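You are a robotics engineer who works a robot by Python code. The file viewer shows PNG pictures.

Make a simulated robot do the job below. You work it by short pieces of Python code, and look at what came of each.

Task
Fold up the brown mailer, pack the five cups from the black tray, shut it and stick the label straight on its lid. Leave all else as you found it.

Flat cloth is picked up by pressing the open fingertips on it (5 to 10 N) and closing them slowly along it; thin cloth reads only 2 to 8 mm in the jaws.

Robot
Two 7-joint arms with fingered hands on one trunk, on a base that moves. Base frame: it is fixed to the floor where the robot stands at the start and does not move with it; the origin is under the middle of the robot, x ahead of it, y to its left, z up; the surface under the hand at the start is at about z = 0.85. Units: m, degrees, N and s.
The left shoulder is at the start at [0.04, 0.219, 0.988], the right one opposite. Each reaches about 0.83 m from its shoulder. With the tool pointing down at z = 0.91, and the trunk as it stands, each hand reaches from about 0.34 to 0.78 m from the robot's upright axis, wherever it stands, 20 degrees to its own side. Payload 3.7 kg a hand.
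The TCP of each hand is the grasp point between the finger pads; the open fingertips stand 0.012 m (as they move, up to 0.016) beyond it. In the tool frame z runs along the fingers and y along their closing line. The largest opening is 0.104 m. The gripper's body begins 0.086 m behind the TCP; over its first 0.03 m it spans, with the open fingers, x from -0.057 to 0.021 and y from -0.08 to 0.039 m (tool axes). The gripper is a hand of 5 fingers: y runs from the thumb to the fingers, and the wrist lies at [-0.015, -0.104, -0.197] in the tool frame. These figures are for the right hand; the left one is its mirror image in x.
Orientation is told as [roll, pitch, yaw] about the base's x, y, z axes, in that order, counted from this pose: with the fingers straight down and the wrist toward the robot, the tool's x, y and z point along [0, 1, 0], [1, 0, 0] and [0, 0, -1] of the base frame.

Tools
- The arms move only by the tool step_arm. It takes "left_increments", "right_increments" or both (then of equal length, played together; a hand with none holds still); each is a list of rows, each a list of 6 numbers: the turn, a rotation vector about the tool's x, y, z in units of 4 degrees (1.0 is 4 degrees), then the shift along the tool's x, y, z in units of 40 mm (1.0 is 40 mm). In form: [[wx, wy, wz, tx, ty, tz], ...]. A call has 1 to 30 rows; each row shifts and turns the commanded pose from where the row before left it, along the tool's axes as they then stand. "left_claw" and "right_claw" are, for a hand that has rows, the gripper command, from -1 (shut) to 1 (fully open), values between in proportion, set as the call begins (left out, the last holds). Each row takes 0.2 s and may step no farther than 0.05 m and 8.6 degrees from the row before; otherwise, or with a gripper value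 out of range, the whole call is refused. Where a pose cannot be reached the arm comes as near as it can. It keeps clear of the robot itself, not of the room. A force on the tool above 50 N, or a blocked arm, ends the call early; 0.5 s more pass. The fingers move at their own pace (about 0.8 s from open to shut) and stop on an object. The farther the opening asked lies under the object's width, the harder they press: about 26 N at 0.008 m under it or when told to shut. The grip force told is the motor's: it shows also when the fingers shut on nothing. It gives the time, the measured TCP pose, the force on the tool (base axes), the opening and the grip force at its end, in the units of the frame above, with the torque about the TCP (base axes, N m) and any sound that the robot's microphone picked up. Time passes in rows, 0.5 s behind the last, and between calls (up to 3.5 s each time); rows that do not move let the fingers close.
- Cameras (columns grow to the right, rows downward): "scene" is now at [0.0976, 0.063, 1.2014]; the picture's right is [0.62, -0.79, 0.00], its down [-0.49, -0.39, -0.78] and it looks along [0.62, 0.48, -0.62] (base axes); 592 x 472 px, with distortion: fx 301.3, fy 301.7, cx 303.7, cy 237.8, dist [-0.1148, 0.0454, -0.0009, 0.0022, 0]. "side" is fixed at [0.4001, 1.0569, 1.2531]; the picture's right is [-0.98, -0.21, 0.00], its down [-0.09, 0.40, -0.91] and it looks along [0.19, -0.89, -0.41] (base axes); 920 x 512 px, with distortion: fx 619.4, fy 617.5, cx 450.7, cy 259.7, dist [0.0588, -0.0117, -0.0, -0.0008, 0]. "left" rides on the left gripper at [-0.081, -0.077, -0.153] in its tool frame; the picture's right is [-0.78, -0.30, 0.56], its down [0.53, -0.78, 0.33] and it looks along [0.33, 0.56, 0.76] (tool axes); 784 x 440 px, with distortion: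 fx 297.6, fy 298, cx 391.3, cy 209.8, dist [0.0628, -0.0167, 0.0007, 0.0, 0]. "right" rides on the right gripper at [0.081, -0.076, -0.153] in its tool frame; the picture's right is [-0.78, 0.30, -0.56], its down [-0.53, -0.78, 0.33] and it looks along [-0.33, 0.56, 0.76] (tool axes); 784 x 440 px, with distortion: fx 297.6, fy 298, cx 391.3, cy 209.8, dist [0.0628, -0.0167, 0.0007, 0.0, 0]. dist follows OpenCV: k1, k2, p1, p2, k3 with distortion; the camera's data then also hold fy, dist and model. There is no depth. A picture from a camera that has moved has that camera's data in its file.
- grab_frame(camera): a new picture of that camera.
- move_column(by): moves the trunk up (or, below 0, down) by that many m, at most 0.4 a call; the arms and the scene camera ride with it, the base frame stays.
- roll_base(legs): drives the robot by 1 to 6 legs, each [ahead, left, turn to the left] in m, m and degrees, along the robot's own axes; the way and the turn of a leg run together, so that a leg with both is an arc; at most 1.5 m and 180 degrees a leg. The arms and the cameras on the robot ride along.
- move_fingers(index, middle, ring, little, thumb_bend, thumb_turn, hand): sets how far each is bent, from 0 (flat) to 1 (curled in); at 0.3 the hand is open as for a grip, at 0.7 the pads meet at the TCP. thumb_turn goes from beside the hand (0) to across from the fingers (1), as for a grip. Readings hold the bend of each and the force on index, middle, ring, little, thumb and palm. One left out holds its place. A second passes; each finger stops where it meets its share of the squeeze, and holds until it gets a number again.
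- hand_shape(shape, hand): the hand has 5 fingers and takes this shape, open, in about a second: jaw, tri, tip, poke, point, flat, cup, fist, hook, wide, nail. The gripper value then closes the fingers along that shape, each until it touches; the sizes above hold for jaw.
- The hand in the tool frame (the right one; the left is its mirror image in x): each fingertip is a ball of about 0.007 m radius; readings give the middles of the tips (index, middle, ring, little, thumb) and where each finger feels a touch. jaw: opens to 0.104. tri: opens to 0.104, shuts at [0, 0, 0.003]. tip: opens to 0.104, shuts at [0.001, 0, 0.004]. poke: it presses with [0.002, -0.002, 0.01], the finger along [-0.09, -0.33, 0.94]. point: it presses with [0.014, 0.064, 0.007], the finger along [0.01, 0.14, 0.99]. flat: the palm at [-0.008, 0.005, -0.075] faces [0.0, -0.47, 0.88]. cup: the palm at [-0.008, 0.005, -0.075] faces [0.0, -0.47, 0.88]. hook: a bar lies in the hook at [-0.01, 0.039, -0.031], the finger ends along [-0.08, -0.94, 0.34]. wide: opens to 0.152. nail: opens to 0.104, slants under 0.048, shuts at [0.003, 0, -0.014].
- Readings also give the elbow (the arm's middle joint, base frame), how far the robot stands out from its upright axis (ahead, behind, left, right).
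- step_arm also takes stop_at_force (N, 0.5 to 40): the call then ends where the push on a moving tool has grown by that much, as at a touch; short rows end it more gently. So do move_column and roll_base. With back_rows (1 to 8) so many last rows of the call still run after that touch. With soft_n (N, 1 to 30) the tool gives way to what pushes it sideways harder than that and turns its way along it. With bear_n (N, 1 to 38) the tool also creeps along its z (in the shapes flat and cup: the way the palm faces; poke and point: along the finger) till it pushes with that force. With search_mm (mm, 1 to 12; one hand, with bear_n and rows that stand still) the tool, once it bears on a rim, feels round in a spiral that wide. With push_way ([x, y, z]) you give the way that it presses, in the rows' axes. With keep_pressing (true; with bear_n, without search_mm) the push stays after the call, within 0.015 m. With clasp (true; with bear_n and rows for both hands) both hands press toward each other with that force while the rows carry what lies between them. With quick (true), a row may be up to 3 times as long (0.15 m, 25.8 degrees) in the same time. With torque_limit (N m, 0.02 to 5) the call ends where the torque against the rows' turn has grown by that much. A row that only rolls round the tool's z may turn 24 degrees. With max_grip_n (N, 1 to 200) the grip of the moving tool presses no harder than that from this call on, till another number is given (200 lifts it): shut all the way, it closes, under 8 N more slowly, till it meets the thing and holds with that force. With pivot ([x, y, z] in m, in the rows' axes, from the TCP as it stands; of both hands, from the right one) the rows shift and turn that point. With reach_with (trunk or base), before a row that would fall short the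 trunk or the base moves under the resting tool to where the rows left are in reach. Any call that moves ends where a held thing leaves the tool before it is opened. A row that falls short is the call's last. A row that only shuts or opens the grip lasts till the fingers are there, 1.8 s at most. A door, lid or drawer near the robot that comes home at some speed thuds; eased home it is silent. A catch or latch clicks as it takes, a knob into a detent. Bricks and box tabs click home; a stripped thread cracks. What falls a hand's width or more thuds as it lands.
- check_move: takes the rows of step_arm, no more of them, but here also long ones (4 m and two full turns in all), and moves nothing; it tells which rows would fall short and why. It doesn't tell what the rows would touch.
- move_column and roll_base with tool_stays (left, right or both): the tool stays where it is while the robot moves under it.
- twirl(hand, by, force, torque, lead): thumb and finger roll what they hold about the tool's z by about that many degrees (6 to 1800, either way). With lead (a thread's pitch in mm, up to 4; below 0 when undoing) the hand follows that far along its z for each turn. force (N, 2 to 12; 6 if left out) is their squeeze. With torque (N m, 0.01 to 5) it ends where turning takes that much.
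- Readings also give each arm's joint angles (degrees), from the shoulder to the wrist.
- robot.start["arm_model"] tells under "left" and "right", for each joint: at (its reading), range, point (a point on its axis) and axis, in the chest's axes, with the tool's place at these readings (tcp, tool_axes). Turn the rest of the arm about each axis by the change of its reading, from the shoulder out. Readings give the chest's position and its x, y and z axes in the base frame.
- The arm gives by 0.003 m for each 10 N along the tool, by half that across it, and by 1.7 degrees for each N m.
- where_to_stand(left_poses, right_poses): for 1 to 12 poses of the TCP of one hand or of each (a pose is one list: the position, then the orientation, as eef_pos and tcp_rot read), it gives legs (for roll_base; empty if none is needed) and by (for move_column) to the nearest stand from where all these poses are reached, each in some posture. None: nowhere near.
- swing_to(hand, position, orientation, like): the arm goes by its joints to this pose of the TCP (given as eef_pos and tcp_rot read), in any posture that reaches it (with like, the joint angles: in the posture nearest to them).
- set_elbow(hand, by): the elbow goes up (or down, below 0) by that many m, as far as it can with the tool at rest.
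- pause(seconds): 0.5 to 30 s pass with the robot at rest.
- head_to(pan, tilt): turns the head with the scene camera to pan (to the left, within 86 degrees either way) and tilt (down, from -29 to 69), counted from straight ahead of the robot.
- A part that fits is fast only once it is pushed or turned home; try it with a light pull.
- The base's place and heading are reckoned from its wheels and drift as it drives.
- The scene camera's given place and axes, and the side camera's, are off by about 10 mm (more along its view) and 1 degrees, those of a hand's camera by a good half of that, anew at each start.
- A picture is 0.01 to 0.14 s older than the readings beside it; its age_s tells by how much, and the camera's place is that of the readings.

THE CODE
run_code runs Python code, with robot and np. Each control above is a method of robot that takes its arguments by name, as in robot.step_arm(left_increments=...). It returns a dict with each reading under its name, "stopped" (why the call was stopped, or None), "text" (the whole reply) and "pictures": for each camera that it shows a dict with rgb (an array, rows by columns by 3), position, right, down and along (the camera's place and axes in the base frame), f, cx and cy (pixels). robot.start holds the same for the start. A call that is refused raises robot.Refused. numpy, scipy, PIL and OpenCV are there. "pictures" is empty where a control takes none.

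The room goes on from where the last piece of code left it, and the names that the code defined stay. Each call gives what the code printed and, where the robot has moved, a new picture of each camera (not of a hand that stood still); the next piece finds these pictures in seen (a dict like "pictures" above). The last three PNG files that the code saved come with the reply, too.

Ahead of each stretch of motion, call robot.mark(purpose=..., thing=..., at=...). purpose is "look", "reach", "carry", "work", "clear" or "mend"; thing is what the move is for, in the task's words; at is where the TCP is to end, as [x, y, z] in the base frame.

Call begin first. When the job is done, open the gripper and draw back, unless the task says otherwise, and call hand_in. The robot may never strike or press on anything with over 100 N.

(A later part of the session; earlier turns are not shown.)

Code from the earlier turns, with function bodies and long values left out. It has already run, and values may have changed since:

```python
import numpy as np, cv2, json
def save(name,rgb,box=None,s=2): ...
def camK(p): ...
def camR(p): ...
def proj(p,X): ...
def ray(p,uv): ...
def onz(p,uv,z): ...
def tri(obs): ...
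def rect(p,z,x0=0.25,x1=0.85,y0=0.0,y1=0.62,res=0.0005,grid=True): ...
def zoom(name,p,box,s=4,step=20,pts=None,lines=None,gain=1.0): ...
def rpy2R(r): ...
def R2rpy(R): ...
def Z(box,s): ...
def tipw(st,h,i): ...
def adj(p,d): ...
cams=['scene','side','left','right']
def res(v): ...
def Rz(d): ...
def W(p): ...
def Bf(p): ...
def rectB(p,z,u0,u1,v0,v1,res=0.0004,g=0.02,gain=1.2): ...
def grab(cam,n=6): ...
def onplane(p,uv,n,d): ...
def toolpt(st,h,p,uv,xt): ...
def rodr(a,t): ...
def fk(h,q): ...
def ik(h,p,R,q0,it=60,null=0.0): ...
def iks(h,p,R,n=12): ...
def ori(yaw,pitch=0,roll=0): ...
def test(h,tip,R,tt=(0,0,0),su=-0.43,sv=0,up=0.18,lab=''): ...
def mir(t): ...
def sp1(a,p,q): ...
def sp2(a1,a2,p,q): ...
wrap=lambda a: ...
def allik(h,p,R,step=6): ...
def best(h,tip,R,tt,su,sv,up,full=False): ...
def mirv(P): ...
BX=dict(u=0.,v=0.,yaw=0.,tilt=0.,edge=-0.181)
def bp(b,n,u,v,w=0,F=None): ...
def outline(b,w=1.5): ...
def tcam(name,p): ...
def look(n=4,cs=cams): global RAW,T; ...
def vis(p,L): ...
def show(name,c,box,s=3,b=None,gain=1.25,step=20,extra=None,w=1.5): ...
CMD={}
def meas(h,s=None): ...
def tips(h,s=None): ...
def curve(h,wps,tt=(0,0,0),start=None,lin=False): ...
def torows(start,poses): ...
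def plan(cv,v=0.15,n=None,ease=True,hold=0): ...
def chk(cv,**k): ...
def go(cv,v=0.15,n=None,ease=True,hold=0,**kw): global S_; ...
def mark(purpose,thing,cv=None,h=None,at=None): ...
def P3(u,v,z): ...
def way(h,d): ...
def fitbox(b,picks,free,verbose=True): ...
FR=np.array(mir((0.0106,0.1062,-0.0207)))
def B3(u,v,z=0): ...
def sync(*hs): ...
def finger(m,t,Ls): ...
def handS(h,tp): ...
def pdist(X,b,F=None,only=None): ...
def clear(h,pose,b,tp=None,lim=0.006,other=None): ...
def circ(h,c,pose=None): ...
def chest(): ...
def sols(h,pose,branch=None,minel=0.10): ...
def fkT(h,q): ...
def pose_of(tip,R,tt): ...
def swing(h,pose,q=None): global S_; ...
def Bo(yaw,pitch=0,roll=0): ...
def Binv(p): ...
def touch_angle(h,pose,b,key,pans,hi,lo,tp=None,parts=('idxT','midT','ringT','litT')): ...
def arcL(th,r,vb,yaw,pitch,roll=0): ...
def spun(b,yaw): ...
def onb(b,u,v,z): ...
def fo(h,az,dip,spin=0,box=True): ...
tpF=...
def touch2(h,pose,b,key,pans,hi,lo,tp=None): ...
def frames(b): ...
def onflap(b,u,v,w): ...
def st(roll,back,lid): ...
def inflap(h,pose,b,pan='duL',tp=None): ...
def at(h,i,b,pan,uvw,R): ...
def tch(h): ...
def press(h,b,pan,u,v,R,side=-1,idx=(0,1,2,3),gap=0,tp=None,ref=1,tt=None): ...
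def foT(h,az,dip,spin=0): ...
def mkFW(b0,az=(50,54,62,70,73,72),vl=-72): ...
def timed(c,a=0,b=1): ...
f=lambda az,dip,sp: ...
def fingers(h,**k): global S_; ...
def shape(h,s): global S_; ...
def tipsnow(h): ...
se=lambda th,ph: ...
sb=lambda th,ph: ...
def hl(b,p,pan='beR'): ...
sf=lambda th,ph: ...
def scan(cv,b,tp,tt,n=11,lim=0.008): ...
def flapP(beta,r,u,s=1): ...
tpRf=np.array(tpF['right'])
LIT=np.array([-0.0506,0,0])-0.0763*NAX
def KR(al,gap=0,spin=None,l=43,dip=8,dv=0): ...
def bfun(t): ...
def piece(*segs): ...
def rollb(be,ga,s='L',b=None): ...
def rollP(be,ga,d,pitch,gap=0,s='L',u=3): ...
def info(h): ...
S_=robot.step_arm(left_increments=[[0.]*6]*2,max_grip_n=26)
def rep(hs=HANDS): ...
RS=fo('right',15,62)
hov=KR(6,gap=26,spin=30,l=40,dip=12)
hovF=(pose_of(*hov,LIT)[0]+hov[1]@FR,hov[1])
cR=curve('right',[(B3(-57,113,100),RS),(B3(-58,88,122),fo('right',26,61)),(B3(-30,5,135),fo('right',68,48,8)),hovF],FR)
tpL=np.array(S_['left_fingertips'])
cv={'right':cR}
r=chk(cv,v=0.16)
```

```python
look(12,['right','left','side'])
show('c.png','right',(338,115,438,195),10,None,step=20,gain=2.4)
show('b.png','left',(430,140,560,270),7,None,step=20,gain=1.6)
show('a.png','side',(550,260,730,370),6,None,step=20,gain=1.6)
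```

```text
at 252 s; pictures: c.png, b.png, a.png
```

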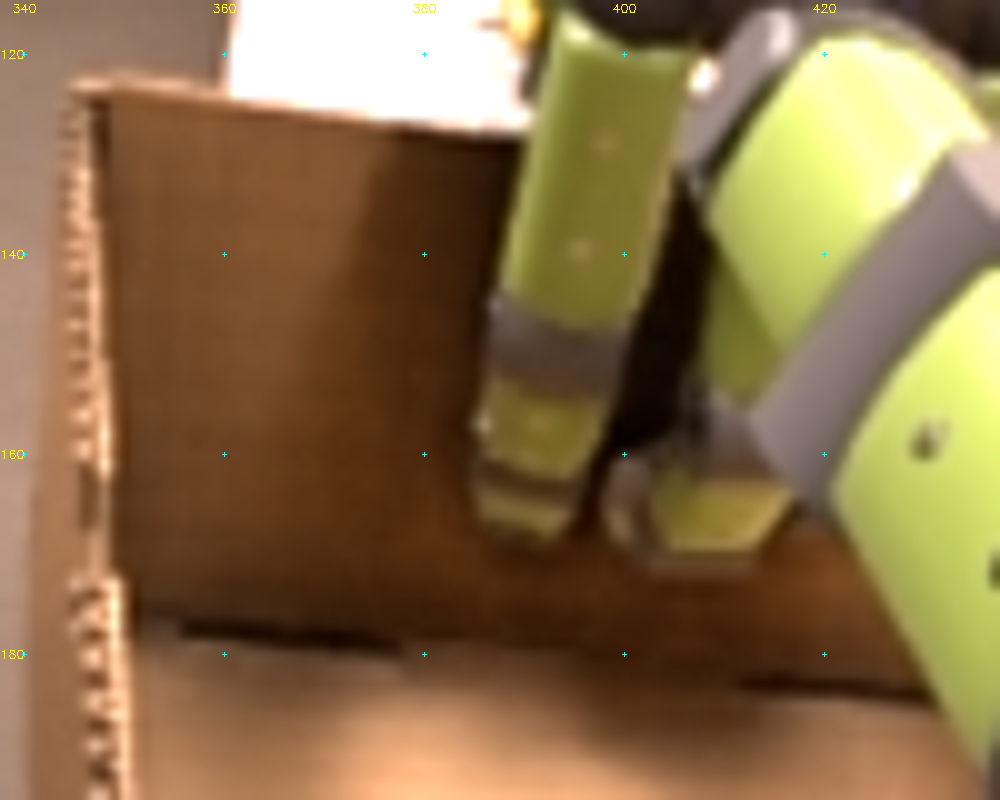

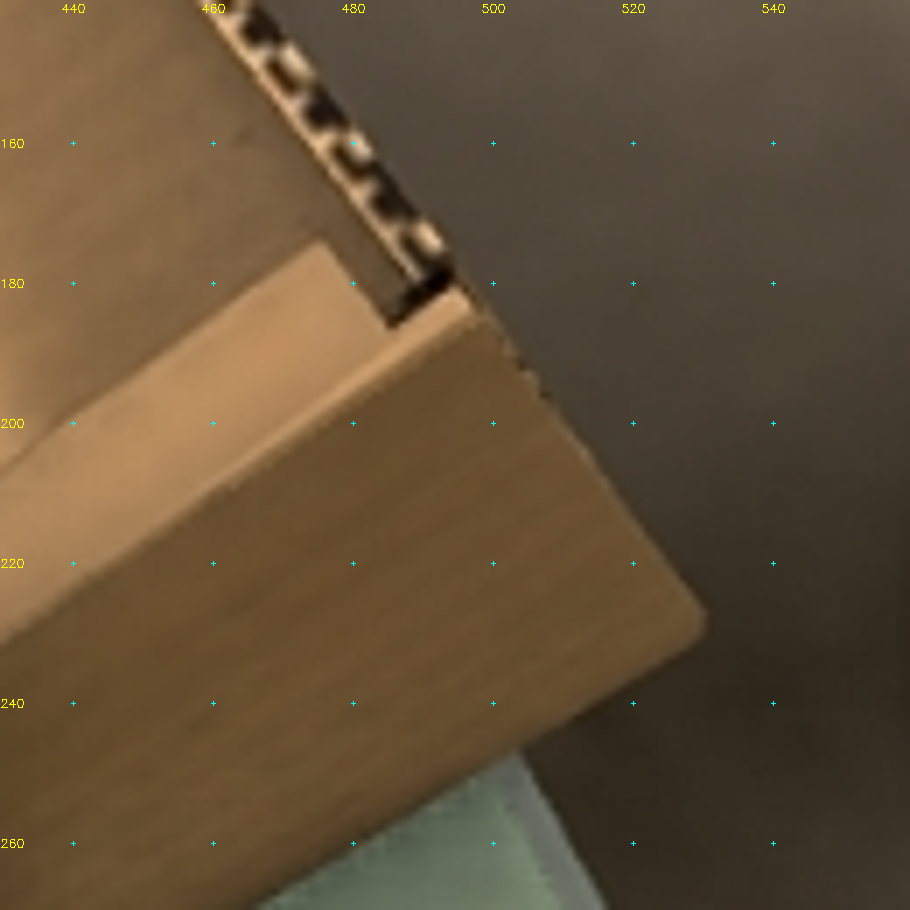

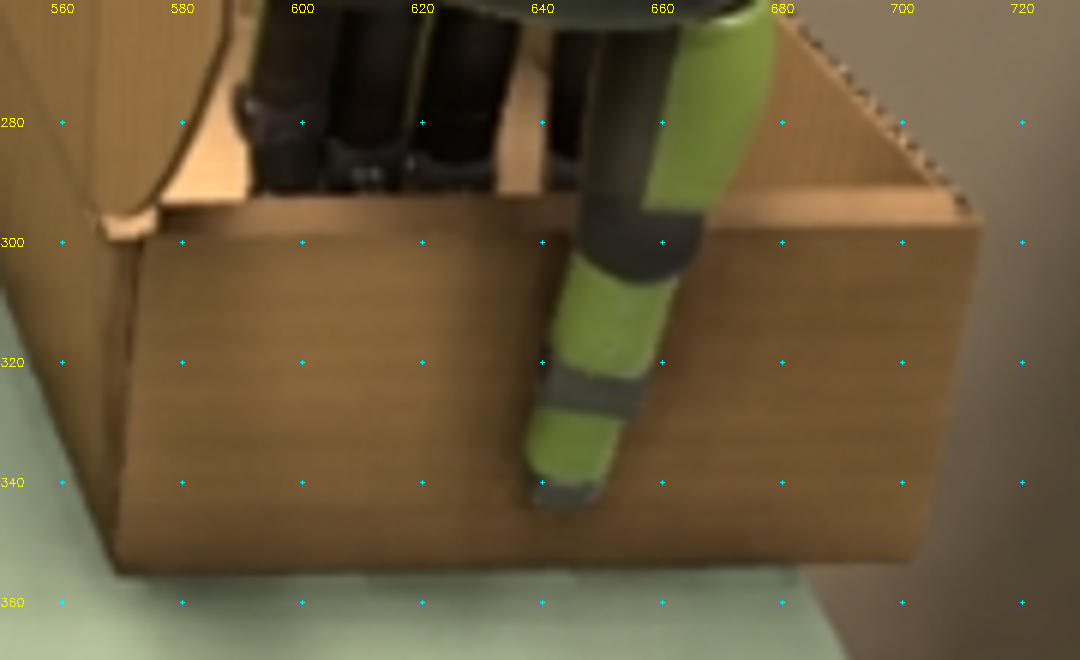

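```python
zc=Z((338,115),10); zl=Z((430,140),7); zs=Z((550,260),6); zr=Z((200,20),2.3)
B7=dict(BX)
pk=[('right','base',-56.5,114.6,1.5,zc(180,630)),('right','base',-25,114.6,1.5,zc(402,649)),('right','base',25,114.6,1.5,zc(740,683)),
('right','inL',-74.3,201.5,-1.5,zc(110,92)),('right','outL',-78,194.7,-1.5,zc(75,84)),('right','feR',-148,-118,0,zr(351,541)),('right','feR',-80,-118,0,zr(328,706)),('right','feR',-132.4,-190.5,0,zr(588,606)),('right','beR',80,-186,0,zr(606,730)),
('left','outL',-78,120.7,-1.5,zl(707,627)),('left','outL',-78,194.7,-1.5,zl(476,317)),('left','outL',-78,194.7,1.5,zl(455,290)),('left','topL',-74.3,201.5,-1.5,zl(322,240)),('left','topL',-74.5,194.7,-1.5,zl(395,328)),('left','front',-150,118,0,zl(432,275)),
('side','outL',-78,194.7,-1.5,zs(983,224)),('side','outL',78,194.7,-1.5,zs(140,238)),('side','outL',78,120.7,-1.5,zs(116,574)),('side','outL',-78,120.7,-1.5,zs(912,560)),('side','topL',74.3,201.5,-1.5,zs(158,204)),('side','back',151,118,-1.5,zs(100,222))]
B7['inL']=180-B7['topL']
fitbox(B7,pk,['u','v','yaw','front','back','feR','beR','outL','topL','dz']); B7['inL']=180-B7['topL']
def tabs(b,s='L'):
    sg=1 if s=='L' else -1
    return [np.array([bp(b,'in'+s,su*u,sg*v,-1.5) for u,v in[(72,272.6),(55,272.6),(55,276),(27,276),(27,272.6),(0,272.6)]]) for su in(1,-1)]
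p=T['right']; L=outline(B7)[-4:]+tabs(B7)
zoom('c.png',p,(338,115,438,195),10,step=20,gain=2.4,lines=[proj(p,l) for l in L])
zoom('b.png',T['left'],(430,140,560,270),7,step=20,gain=1.6,lines=[proj(T['left'],l) for l in outline(B7,-1.5) if vis(T['left'],np.array(l))])
```

```text
{'u': -0.1144, 'v': -0.0414, 'yaw': 6.5365, 'front': 89.2514, 'back': 84.3957, 'feR': 83.6509, 'beR': 74.9337, 'outL': 89.8452, 'topL': 73.3378, 'dz': -0.0001} [-1.3  0.6 -1.5  0.6 -1.7 -0.1 -2.3  1.3 -2.1  0.6 -0.9  1.8  0.6 -2.6
 -0.2  0.1  0.3 -0.2  1.  -0.5 -1.3  0.9 -2.5 -0.6 -0.1  1.2  0.1  1.6
 -0.5  0.1  0.1 -1.8  1.9 -0.6  0.7 -0.5  0.9 -1.9  0.8 -0.9  0.4  1. ]
at 252 s; pictures: c.png, b.png
```

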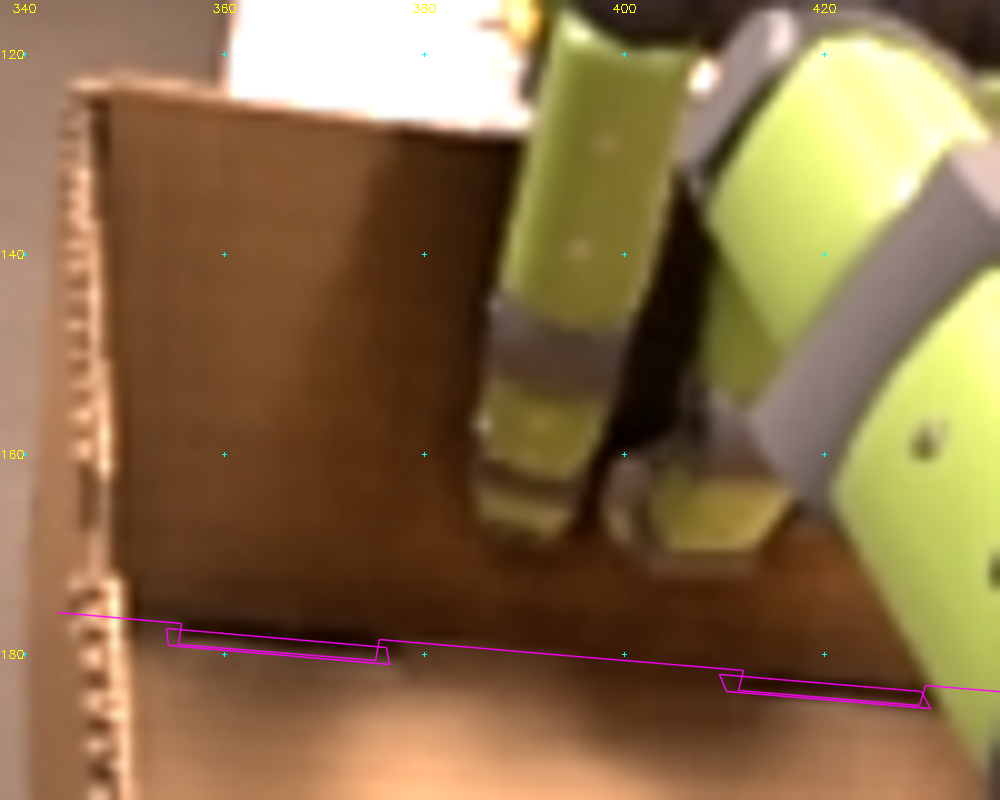

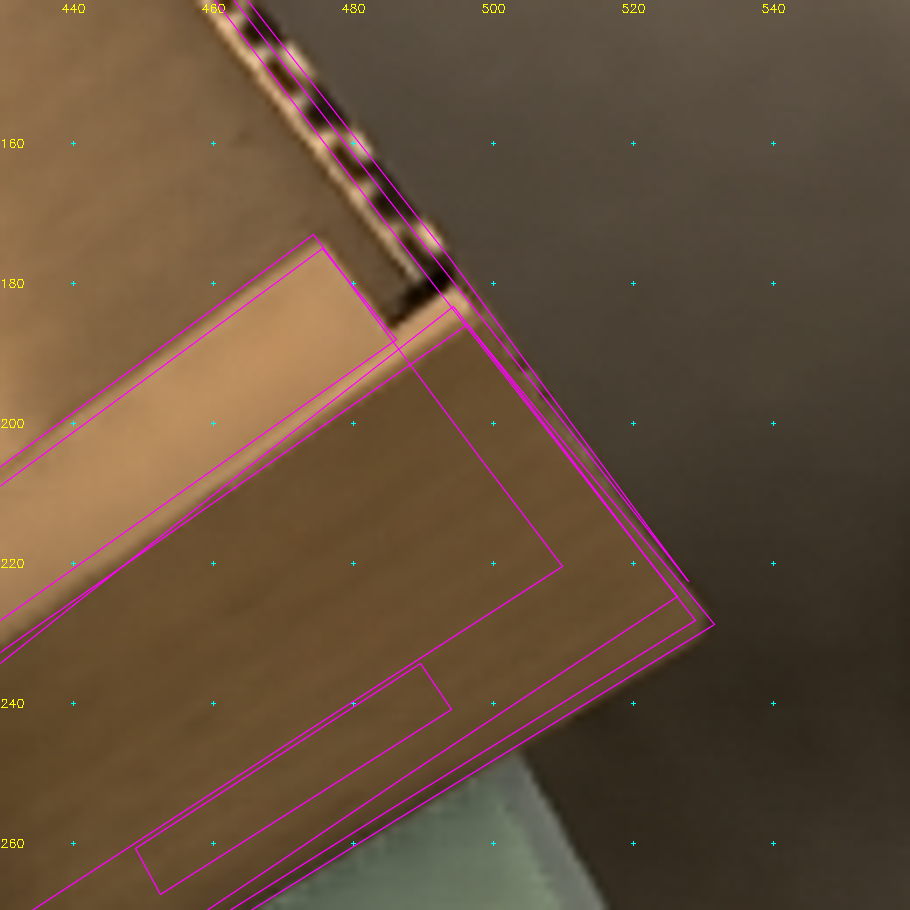

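```python
BX.update(B7); BX['dz']=0
from scipy.ndimage import map_coordinates
def slotprof(b,s=1,cam='right',us=((-52,-30),(-18,10))):
    im=np.asarray(T[cam]['rgb']).astype(float)[...,0]; out=[]
    for a,c in us:
        P=proj(T[cam],np.array([bp(b,'base',u,s*114.6,1.5) for u in np.linspace(a,c,15)]))
        out.append([int(round(np.mean(map_coordinates(im,[P[:,1]+d,P[:,0]],order=1)))) for d in np.arange(-6,5)])
    return out
for r in slotprof(BX): print(r)
S_=robot.step_arm(left_increments=[[0.]*6]*3,max_grip_n=3.5); rep(('left',)); info('left')
look(12,['right'])
for r in slotprof(BX): print(r)
show('c.png','right',(338,115,438,195),10,None,step=20,gain=2.4)
```

```text
[30, 29, 27, 25, 19, 15, 25, 40, 45, 46, 49]
[28, 26, 26, 25, 26, 31, 34, 38, 43, 48, 54]
t 253.0 stopped: None {}
  left tcp [-131.1   64.8   34.3] err [ 2.1 -0.6  2.4] 0.3deg F [ 0.5 -0.6  3.9] ff [2.9, 1.3, 1.5, 0.0, 4.8, 0.0] open 0.008 q [69, 41, -73, 101, 94, -67, -34] elb z 0.21
[[-0.0072, 0.0008, 0.0], [0.011, 0.0004, -0.0003], [0.0266, -0.0008, -0.0078], [0.0431, 0.0203, -0.012], [0.0012, -0.0201, 0.0043]] [0.73, 0.73, 0.74, 0.62, 0.7, 1.0] grip 5.0
[[-12.0, 107.0, 34.0], [7.0, 106.0, 35.0], [22.0, 106.0, 42.0], [37.0, 84.0, 45.0], [-2.0, 128.0, 31.0]] [[-0.0076, -0.0055, 0.0004], [0.0111, -0.0063, 0.0003], [0.0272, -0.0071, -0.0076], None, [0.0013, -0.0136, 0.0041]] {}
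[28, 27, 26, 24, 18, 14, 25, 39, 44, 45, 47]
[27, 25, 25, 24, 25, 30, 33, 36, 41, 47, 53]
at 253 s; pictures: scene, side, c.png
```

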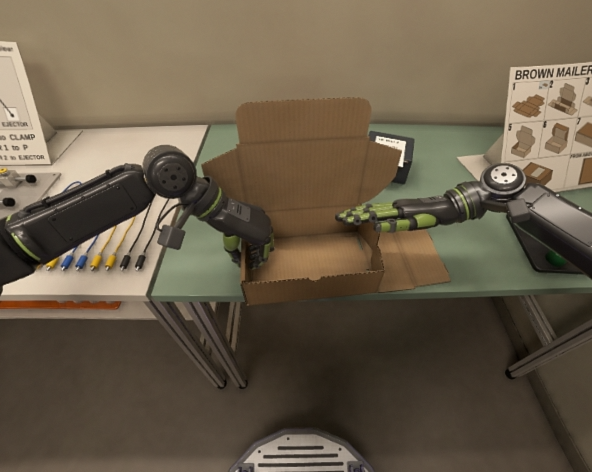

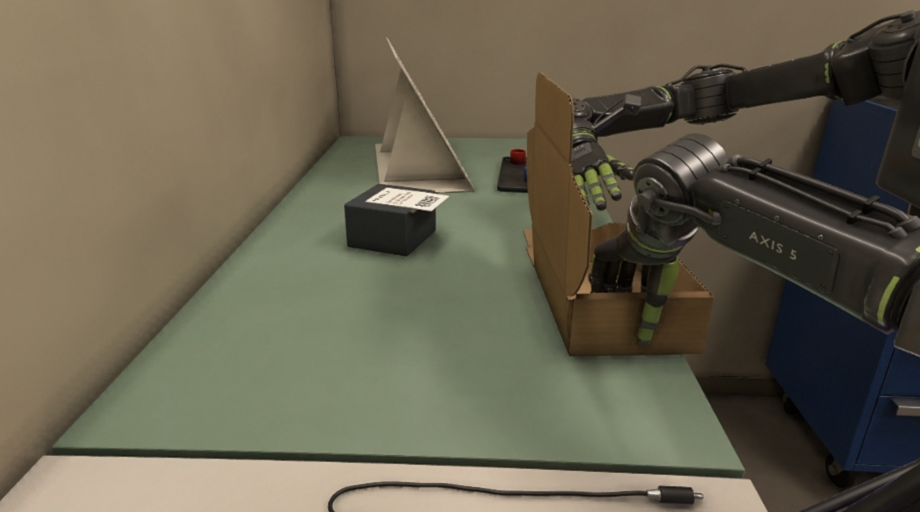

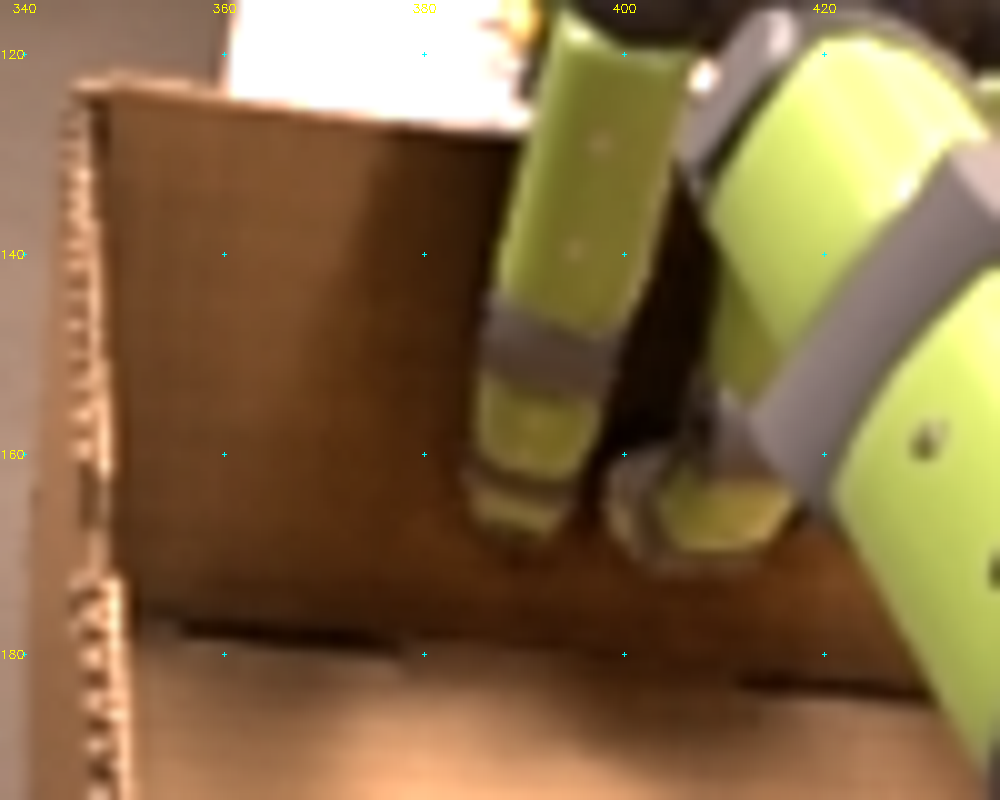

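```python
cv={'right':curve('right',[KR(6,gap=4,spin=18,l=41,dv=-9),KR(5.5,gap=-3,spin=16,l=41,dv=-9),KR(0,gap=-7,spin=14,l=41,dv=-4)],LIT)}
print([clear('right',cv['right'][0](t),dict(BX,back=88),tpRf,lim=0.008) for t in(0.5,0.8,1)], 'L vs lid',clear('left',meas('left'),dict(BX,back=91),np.array(S_['left_fingertips']),lim=0.01))
mark('mend','back wall of the brown mailer',cv); go(cv,v=0.05); info('right'); info('left')
look(8)
show('a.png','side',(550,260,730,370),6,None,step=20,gain=1.6)
show('b.png','left',(430,140,560,270),7,None,step=20,gain=1.6)
show('c.png','right',(250,40,560,360),3.2,dict(BX,back=90),step=50,gain=1.7)
```

```text
[{}, {}, {'thb/feR': 3, 'thbT/feR': 3, 'lit/beR': 0}] L vs lid {'idxT/feL': 4, 'midT/feL': 9, 'thb/feL': 6, 'thbT/feL': -2, 'midT/beL': 8, 'ringT/beL': 7, 'thb/beL': 5, 'thbT/beL': -2, 'flange/duL': 3, 'idxT/outL': 5, 'midT/outL': 6, 'ringT/outL': 6, 'thb/outL': 5, 'thbT/outL': -3, 'thb/topL': 7, 'idxT/inL': -2, 'midT/inL': -1, 'ringT/inL': -1, 'thbT/inL': 3}
t 255.1 stopped: None {}
  left tcp [-131.1   64.7   34. ] err [ 2.1 -0.7  2.1] 0.3deg F [ 0.4 -1.   4.4] ff [2.6, 1.4, 1.5, 0.0, 4.4, 0.0] open 0.0082 q [69, 41, -73, 101, 93, -67, -34] elb z 0.21
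  right tcp [-128.4 -174.2   14.2] err [2.4 2.  4.5] 0.5deg F [1.6 1.1 3.9] ff [0.0, 0.0, 0.1, 3.4, 0.0, 0.0] open 0.0 q [53, 48, -63, 76, 138, -73, -78] elb z 0.17
[[0.0128, 0.0959, -0.0239], [-0.0104, 0.1076, -0.0191], [-0.0321, 0.0966, -0.0238], [-0.0549, 0.0757, -0.0363], [0.0404, 0.0575, -0.0473]] [0.0, 0.0, 0.0, 0.0, 0.7, 0.0] grip 0.1
[[-22.0, -62.0, 86.0], [1.0, -50.0, 83.0], [21.0, -63.0, 76.0], [43.0, -88.0, 70.0], [-51.0, -106.0, 92.0]] [None, None, None, [-0.0529, 0.0451, -0.0574], None] {}
[[-0.0072, -0.0005, -0.0001], [0.011, 0.0004, -0.0003], [0.0267, -0.0016, -0.0074], [0.0431, 0.0203, -0.012], [0.0017, -0.02, 0.0054]] [0.73, 0.73, 0.74, 0.62, 0.7, 1.0] grip 5.0
[[-12.0, 108.0, 34.0], [6.0, 106.0, 34.0], [22.0, 107.0, 42.0], [37.0, 84.0, 45.0], [-2.0, 127.0, 30.0]] [[-0.0081, -0.0049, -0.0004], [0.0115, -0.0059, -0.0001], [0.0273, -0.0073, -0.0079], None, [0.0024, -0.0143, 0.0034]] {}
at 255 s; pictures: scene, right, side, a.png, b.png, c.png
```

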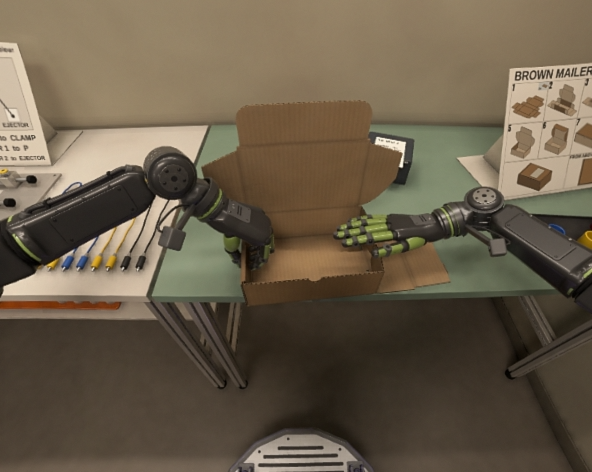

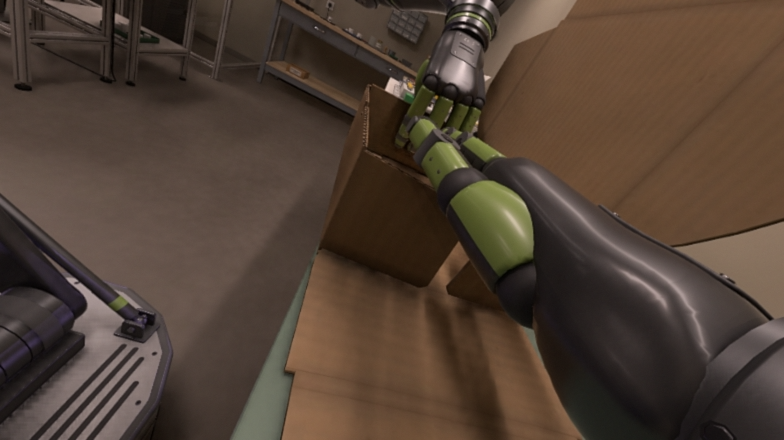

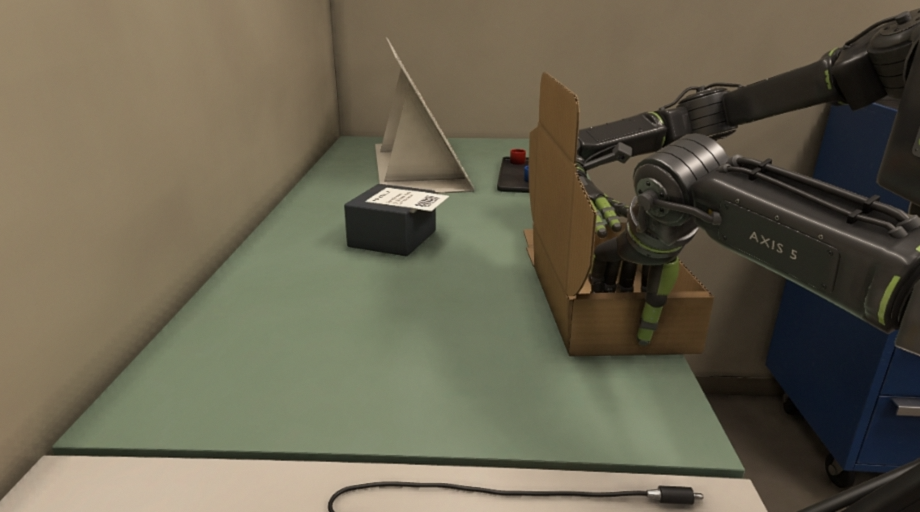

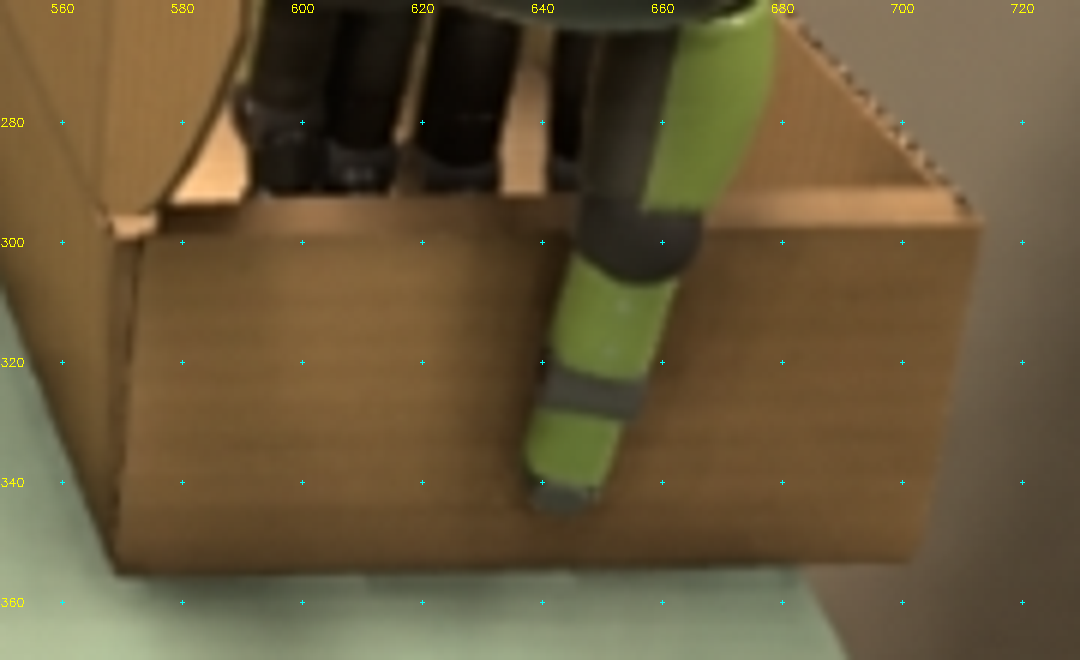

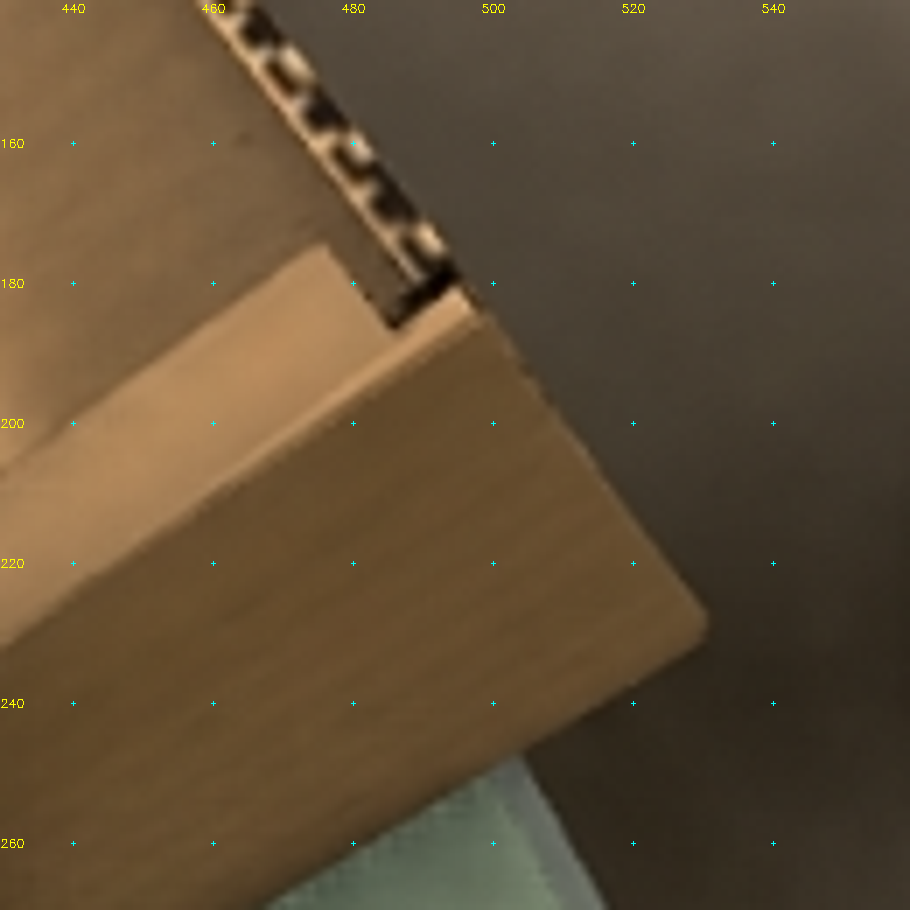

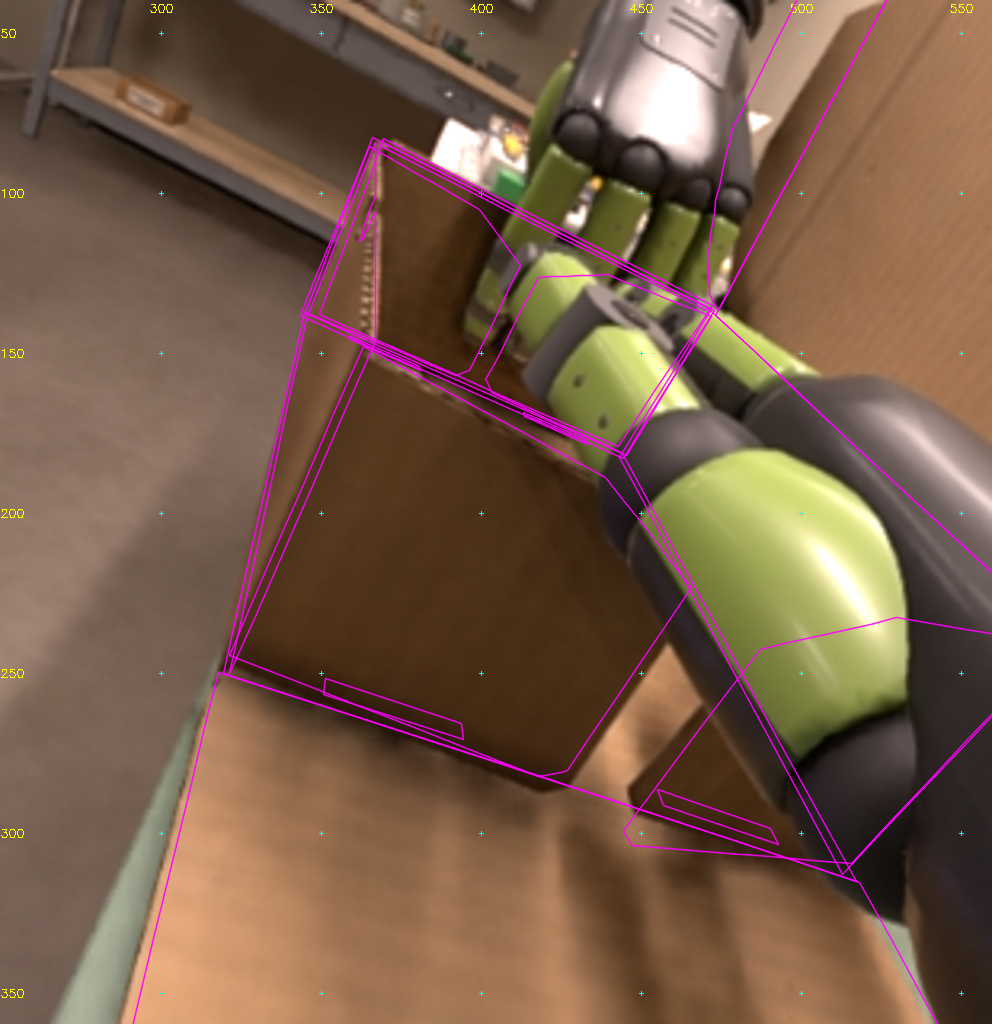

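```python
look(4)
for c in cams: print(c,np.asarray(T[c]['rgb']).shape)
show('a.png','scene',(150,80,520,400),3,None,step=40)
show('b.png','right',(0,0,784,440),1.6,None,step=40)
show('c.png','left',(0,0,784,440),1.6,None,step=40)
```

```text
scene (472, 592, 3)
side (512, 920, 3)
left (440, 784, 3)
right (440, 784, 3)
at 255 s; pictures: a.png, b.png, c.png
```

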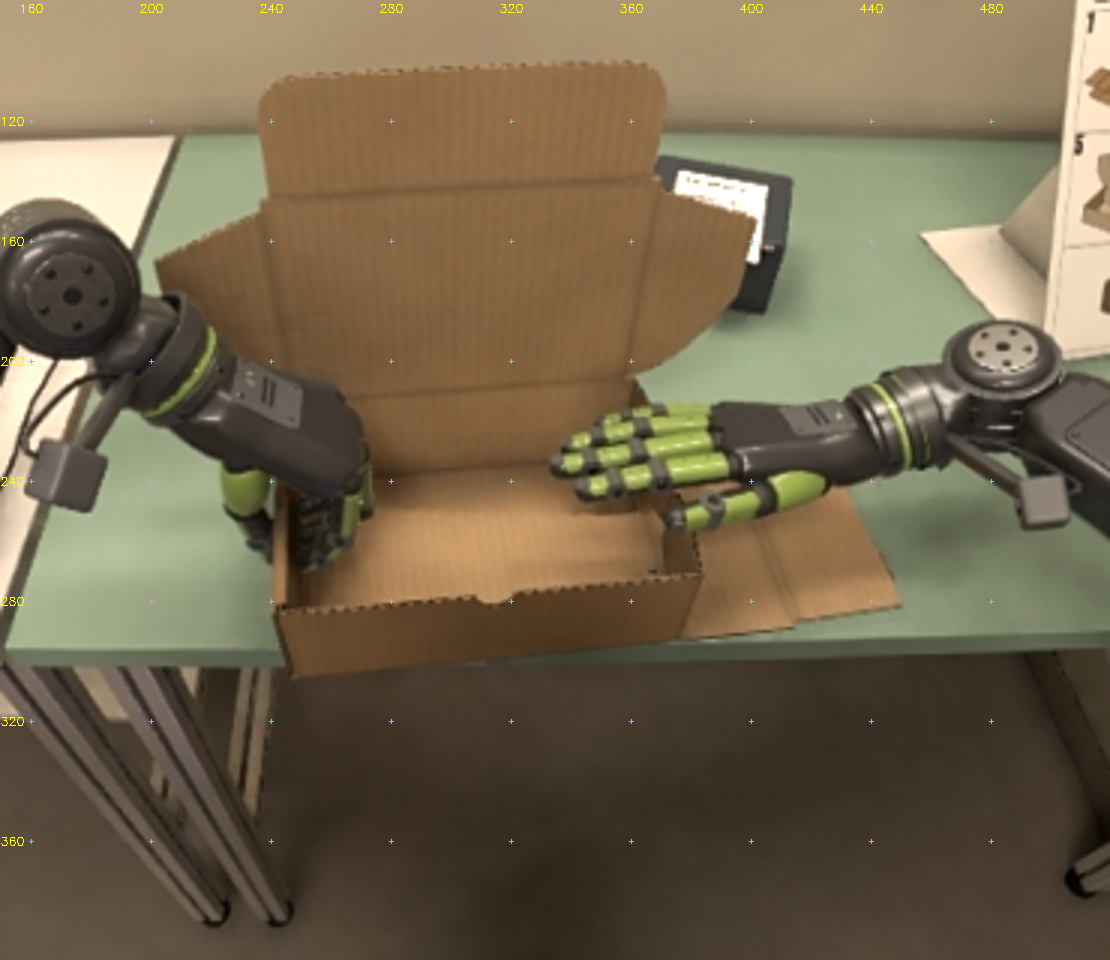

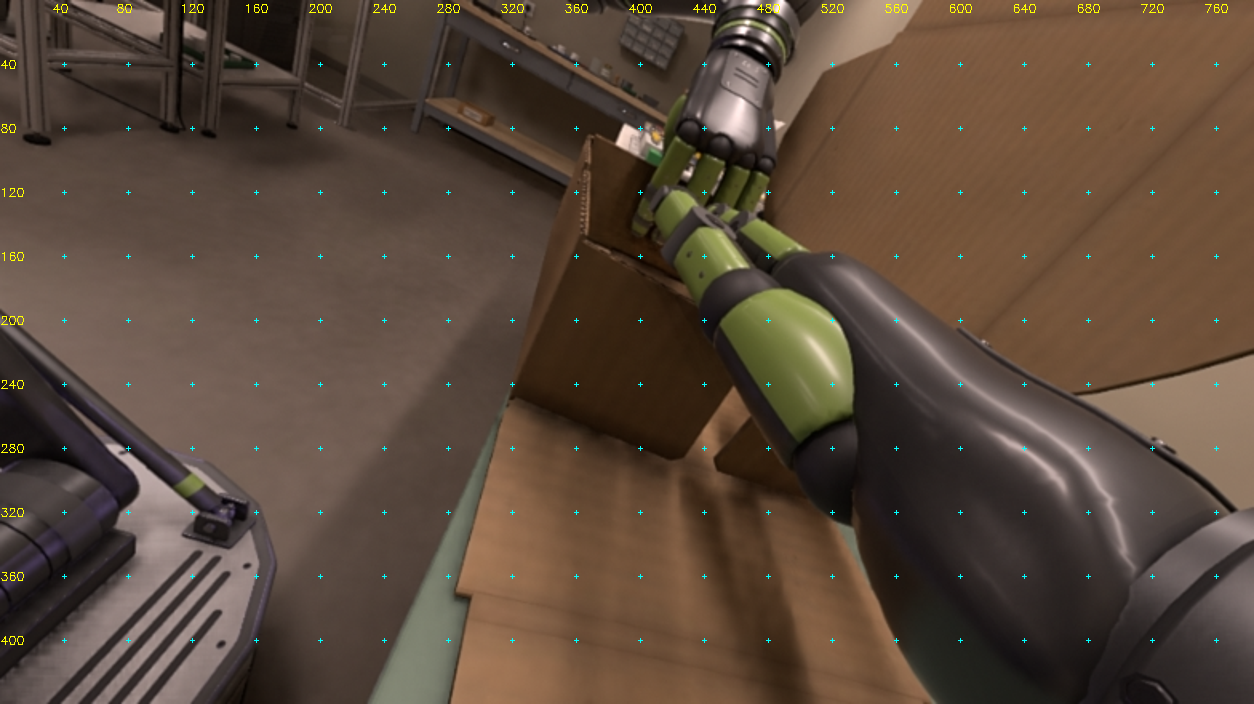

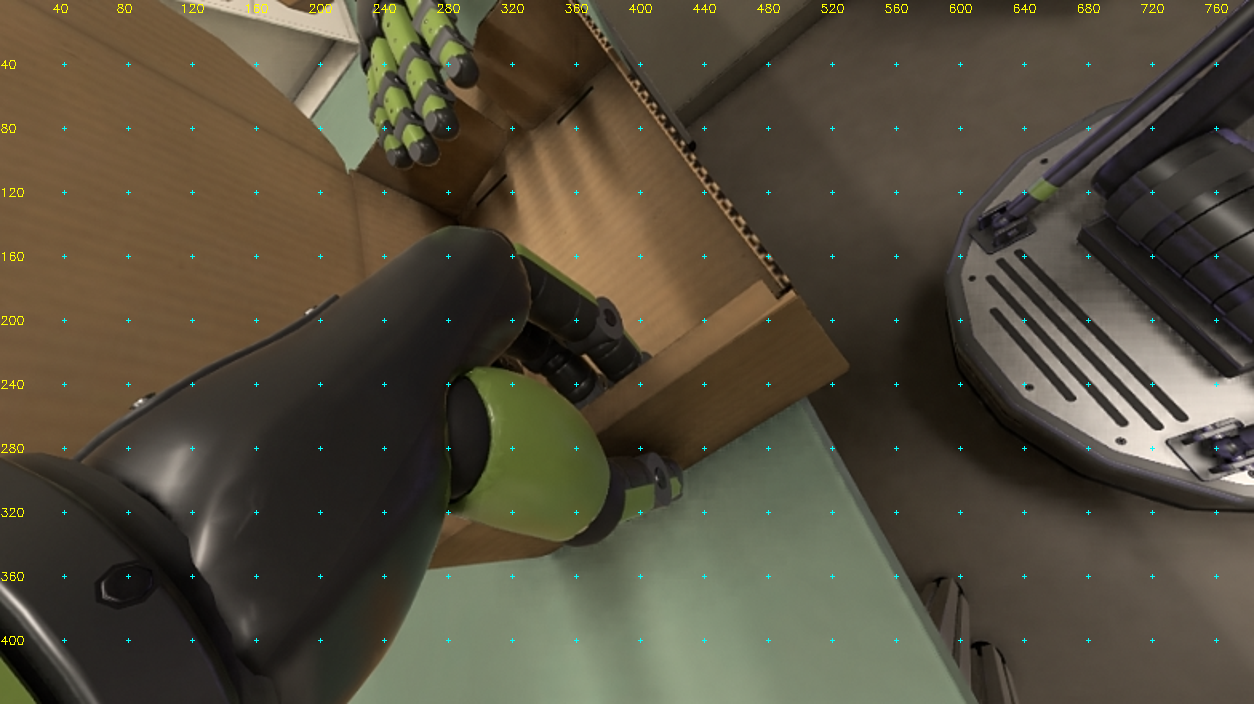

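```python
print(np.round(Binv(CMD['right'][0]+CMD['right'][1]@LIT),1),np.round(Binv(KR(0,gap=-7,spin=14,l=41,dv=-4)[0]),1))
info('right'); info('left')
for al,gap in((-2,-8),(-4,-8)):
    P,R=KR(al,gap=gap,spin=14,l=41,dv=-4); print(np.round(Binv(P),1))
    print(clear('right',(P-R@LIT,R),dict(BX,back=90),tpF['right'],0.01))
show('a.png','left',(380,130,560,300),6,None,step=20,gain=1.5)
show('b.png','side',(380,90,800,400),2.6,BX,step=20,gain=1.3)
```

```text
[  35.9 -123.5   70.9] [  35.9 -123.5   70.9]
[[0.0128, 0.0959, -0.0239], [-0.0104, 0.1076, -0.0191], [-0.0321, 0.0966, -0.0238], [-0.0549, 0.0757, -0.0363], [0.0404, 0.0575, -0.0473]] [0.0, 0.0, 0.0, 0.0, 0.7, 0.0] grip 0.1
[[-22.0, -62.0, 86.0], [1.0, -50.0, 83.0], [21.0, -63.0, 76.0], [43.0, -88.0, 70.0], [-51.0, -106.0, 92.0]] [None, None, None, [-0.0529, 0.0451, -0.0574], None] {}
[[-0.0072, -0.0005, -0.0001], [0.011, 0.0004, -0.0003], [0.0267, -0.0016, -0.0074], [0.0431, 0.0203, -0.012], [0.0017, -0.02, 0.0054]] [0.73, 0.73, 0.74, 0.62, 0.7, 1.0] grip 5.0
[[-12.0, 108.0, 34.0], [6.0, 106.0, 34.0], [22.0, 107.0, 42.0], [37.0, 84.0, 45.0], [-2.0, 127.0, 30.0]] [[-0.0081, -0.0049, -0.0004], [0.0115, -0.0059, -0.0001], [0.0273, -0.0073, -0.0079], None, [0.0024, -0.0143, 0.0034]] {}
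[  33.6 -123.5   68.4]
{'thb/feR': 1, 'thbT/feR': 1, 'ring/beR': 9, 'lit/beR': -1}
[  31.3 -123.5   66.9]
{'idx/feR': 10, 'thb/feR': 0, 'thbT/feR': 0, 'ring/beR': 9, 'lit/beR': -2}
at 255 s; pictures: a.png, b.png
```

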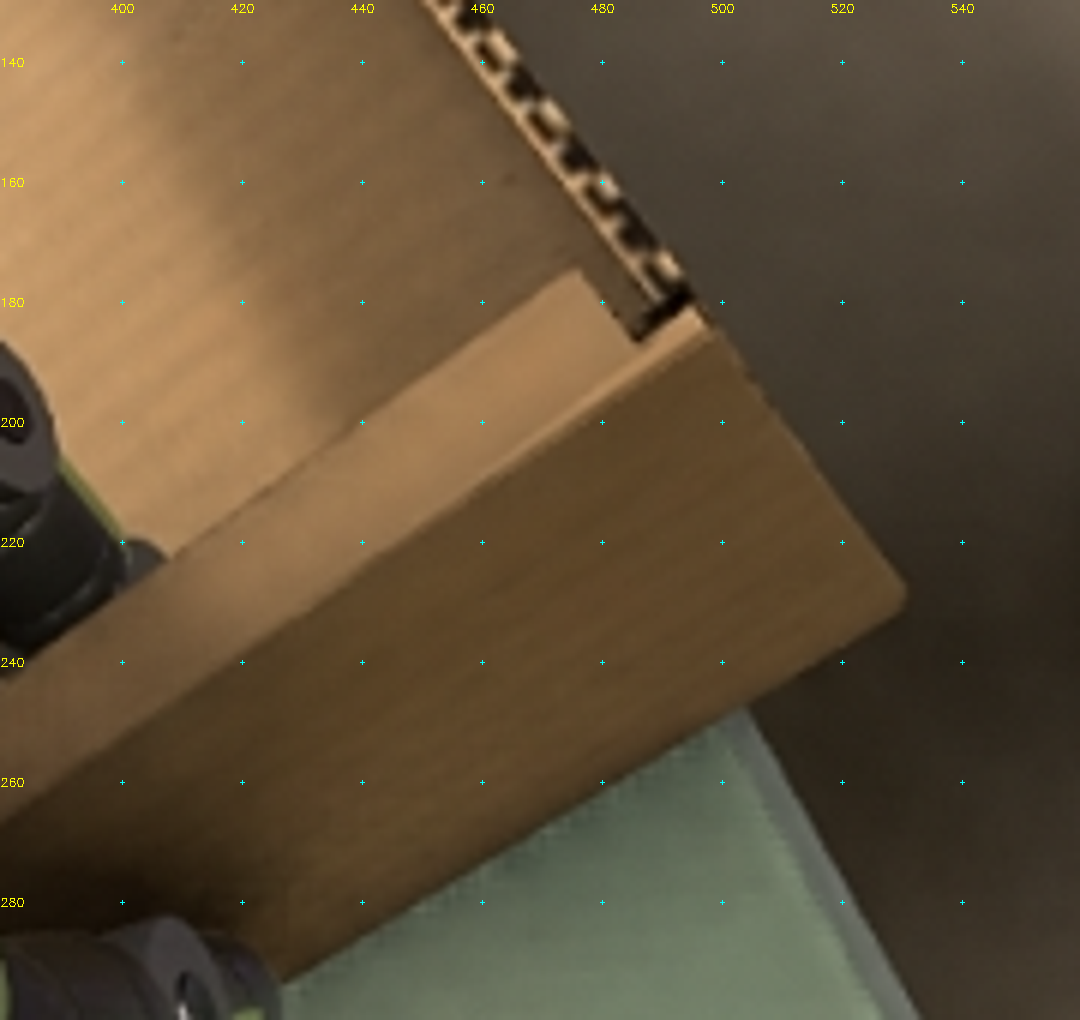

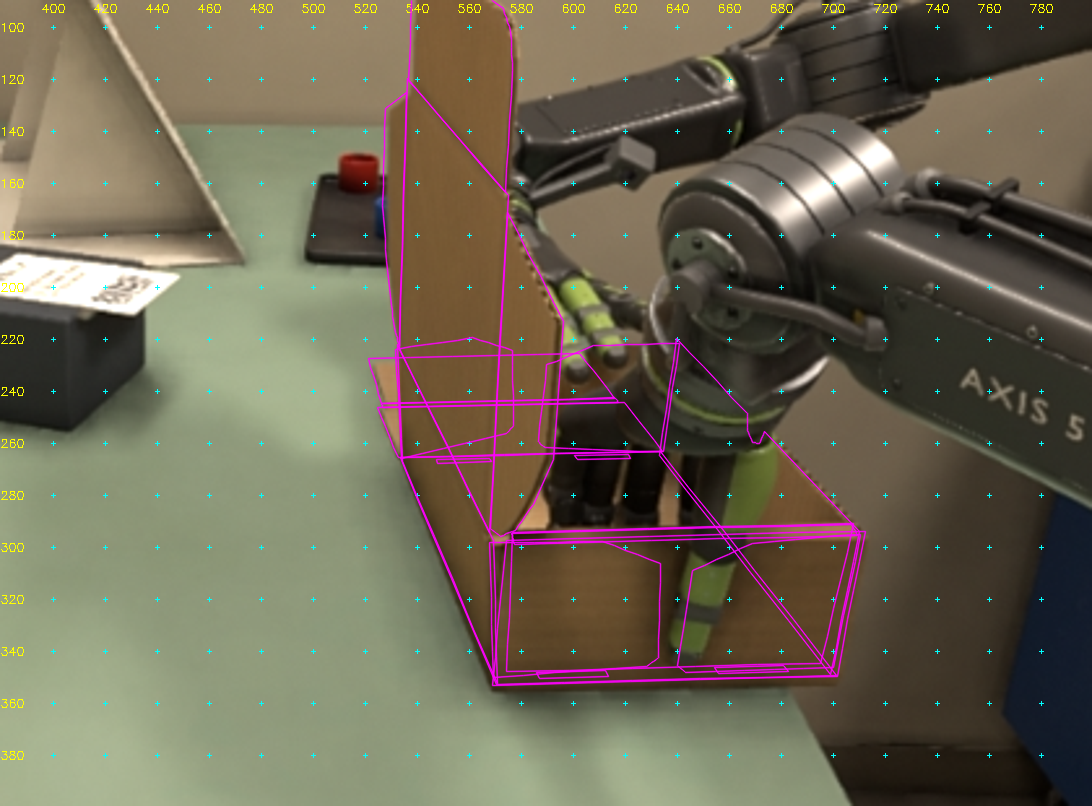

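```python
cv={'right':curve('right',[KR(-4,gap=-8,spin=16,l=41,dv=-4)],LIT)}
mark('work','back wall of the mailer',cv)
go(cv,n=4,hold=1)
info('right')
look(4)
show('b.png','side',(500,60,740,370),3.4,dict(BX,back=88),step=20,gain=1.3)
show('a.png','scene',(200,80,470,320),4,dict(BX,back=88),step=20)
```

```text
t 256.1 stopped: None {}
  left tcp [-131.1   64.9   34. ] err [ 2.  -0.5  2.1] 0.3deg F [ 0.4 -1.   4.6] ff [2.4, 1.4, 1.6, 0.0, 4.5, 0.0] open 0.0082 q [69, 41, -73, 101, 93, -67, -34] elb z 0.21
  right tcp [-134.6 -174.6   16.5] err [2.9 2.  8.4] 0.9deg F [2.4 1.  5.9] ff [0.0, 0.0, 0.1, 5.9, 0.0, 0.0] open 0.0 q [53, 48, -63, 77, 138, -73, -76] elb z 0.17
[[0.0128, 0.0959, -0.0239], [-0.0104, 0.1076, -0.0191], [-0.0321, 0.0966, -0.0238], [-0.0549, 0.0757, -0.0363], [0.0404, 0.0575, -0.0473]] [0.0, 0.0, 0.0, 0.0, 0.7, 0.0] grip 0.0
[[-26.0, -62.0, 89.0], [-3.0, -50.0, 85.0], [17.0, -63.0, 77.0], [38.0, -88.0, 71.0], [-55.0, -106.0, 95.0]] [None, None, None, [-0.052, 0.0468, -0.0591], None] {}
at 256 s; pictures: scene, right, side, b.png, a.png
```

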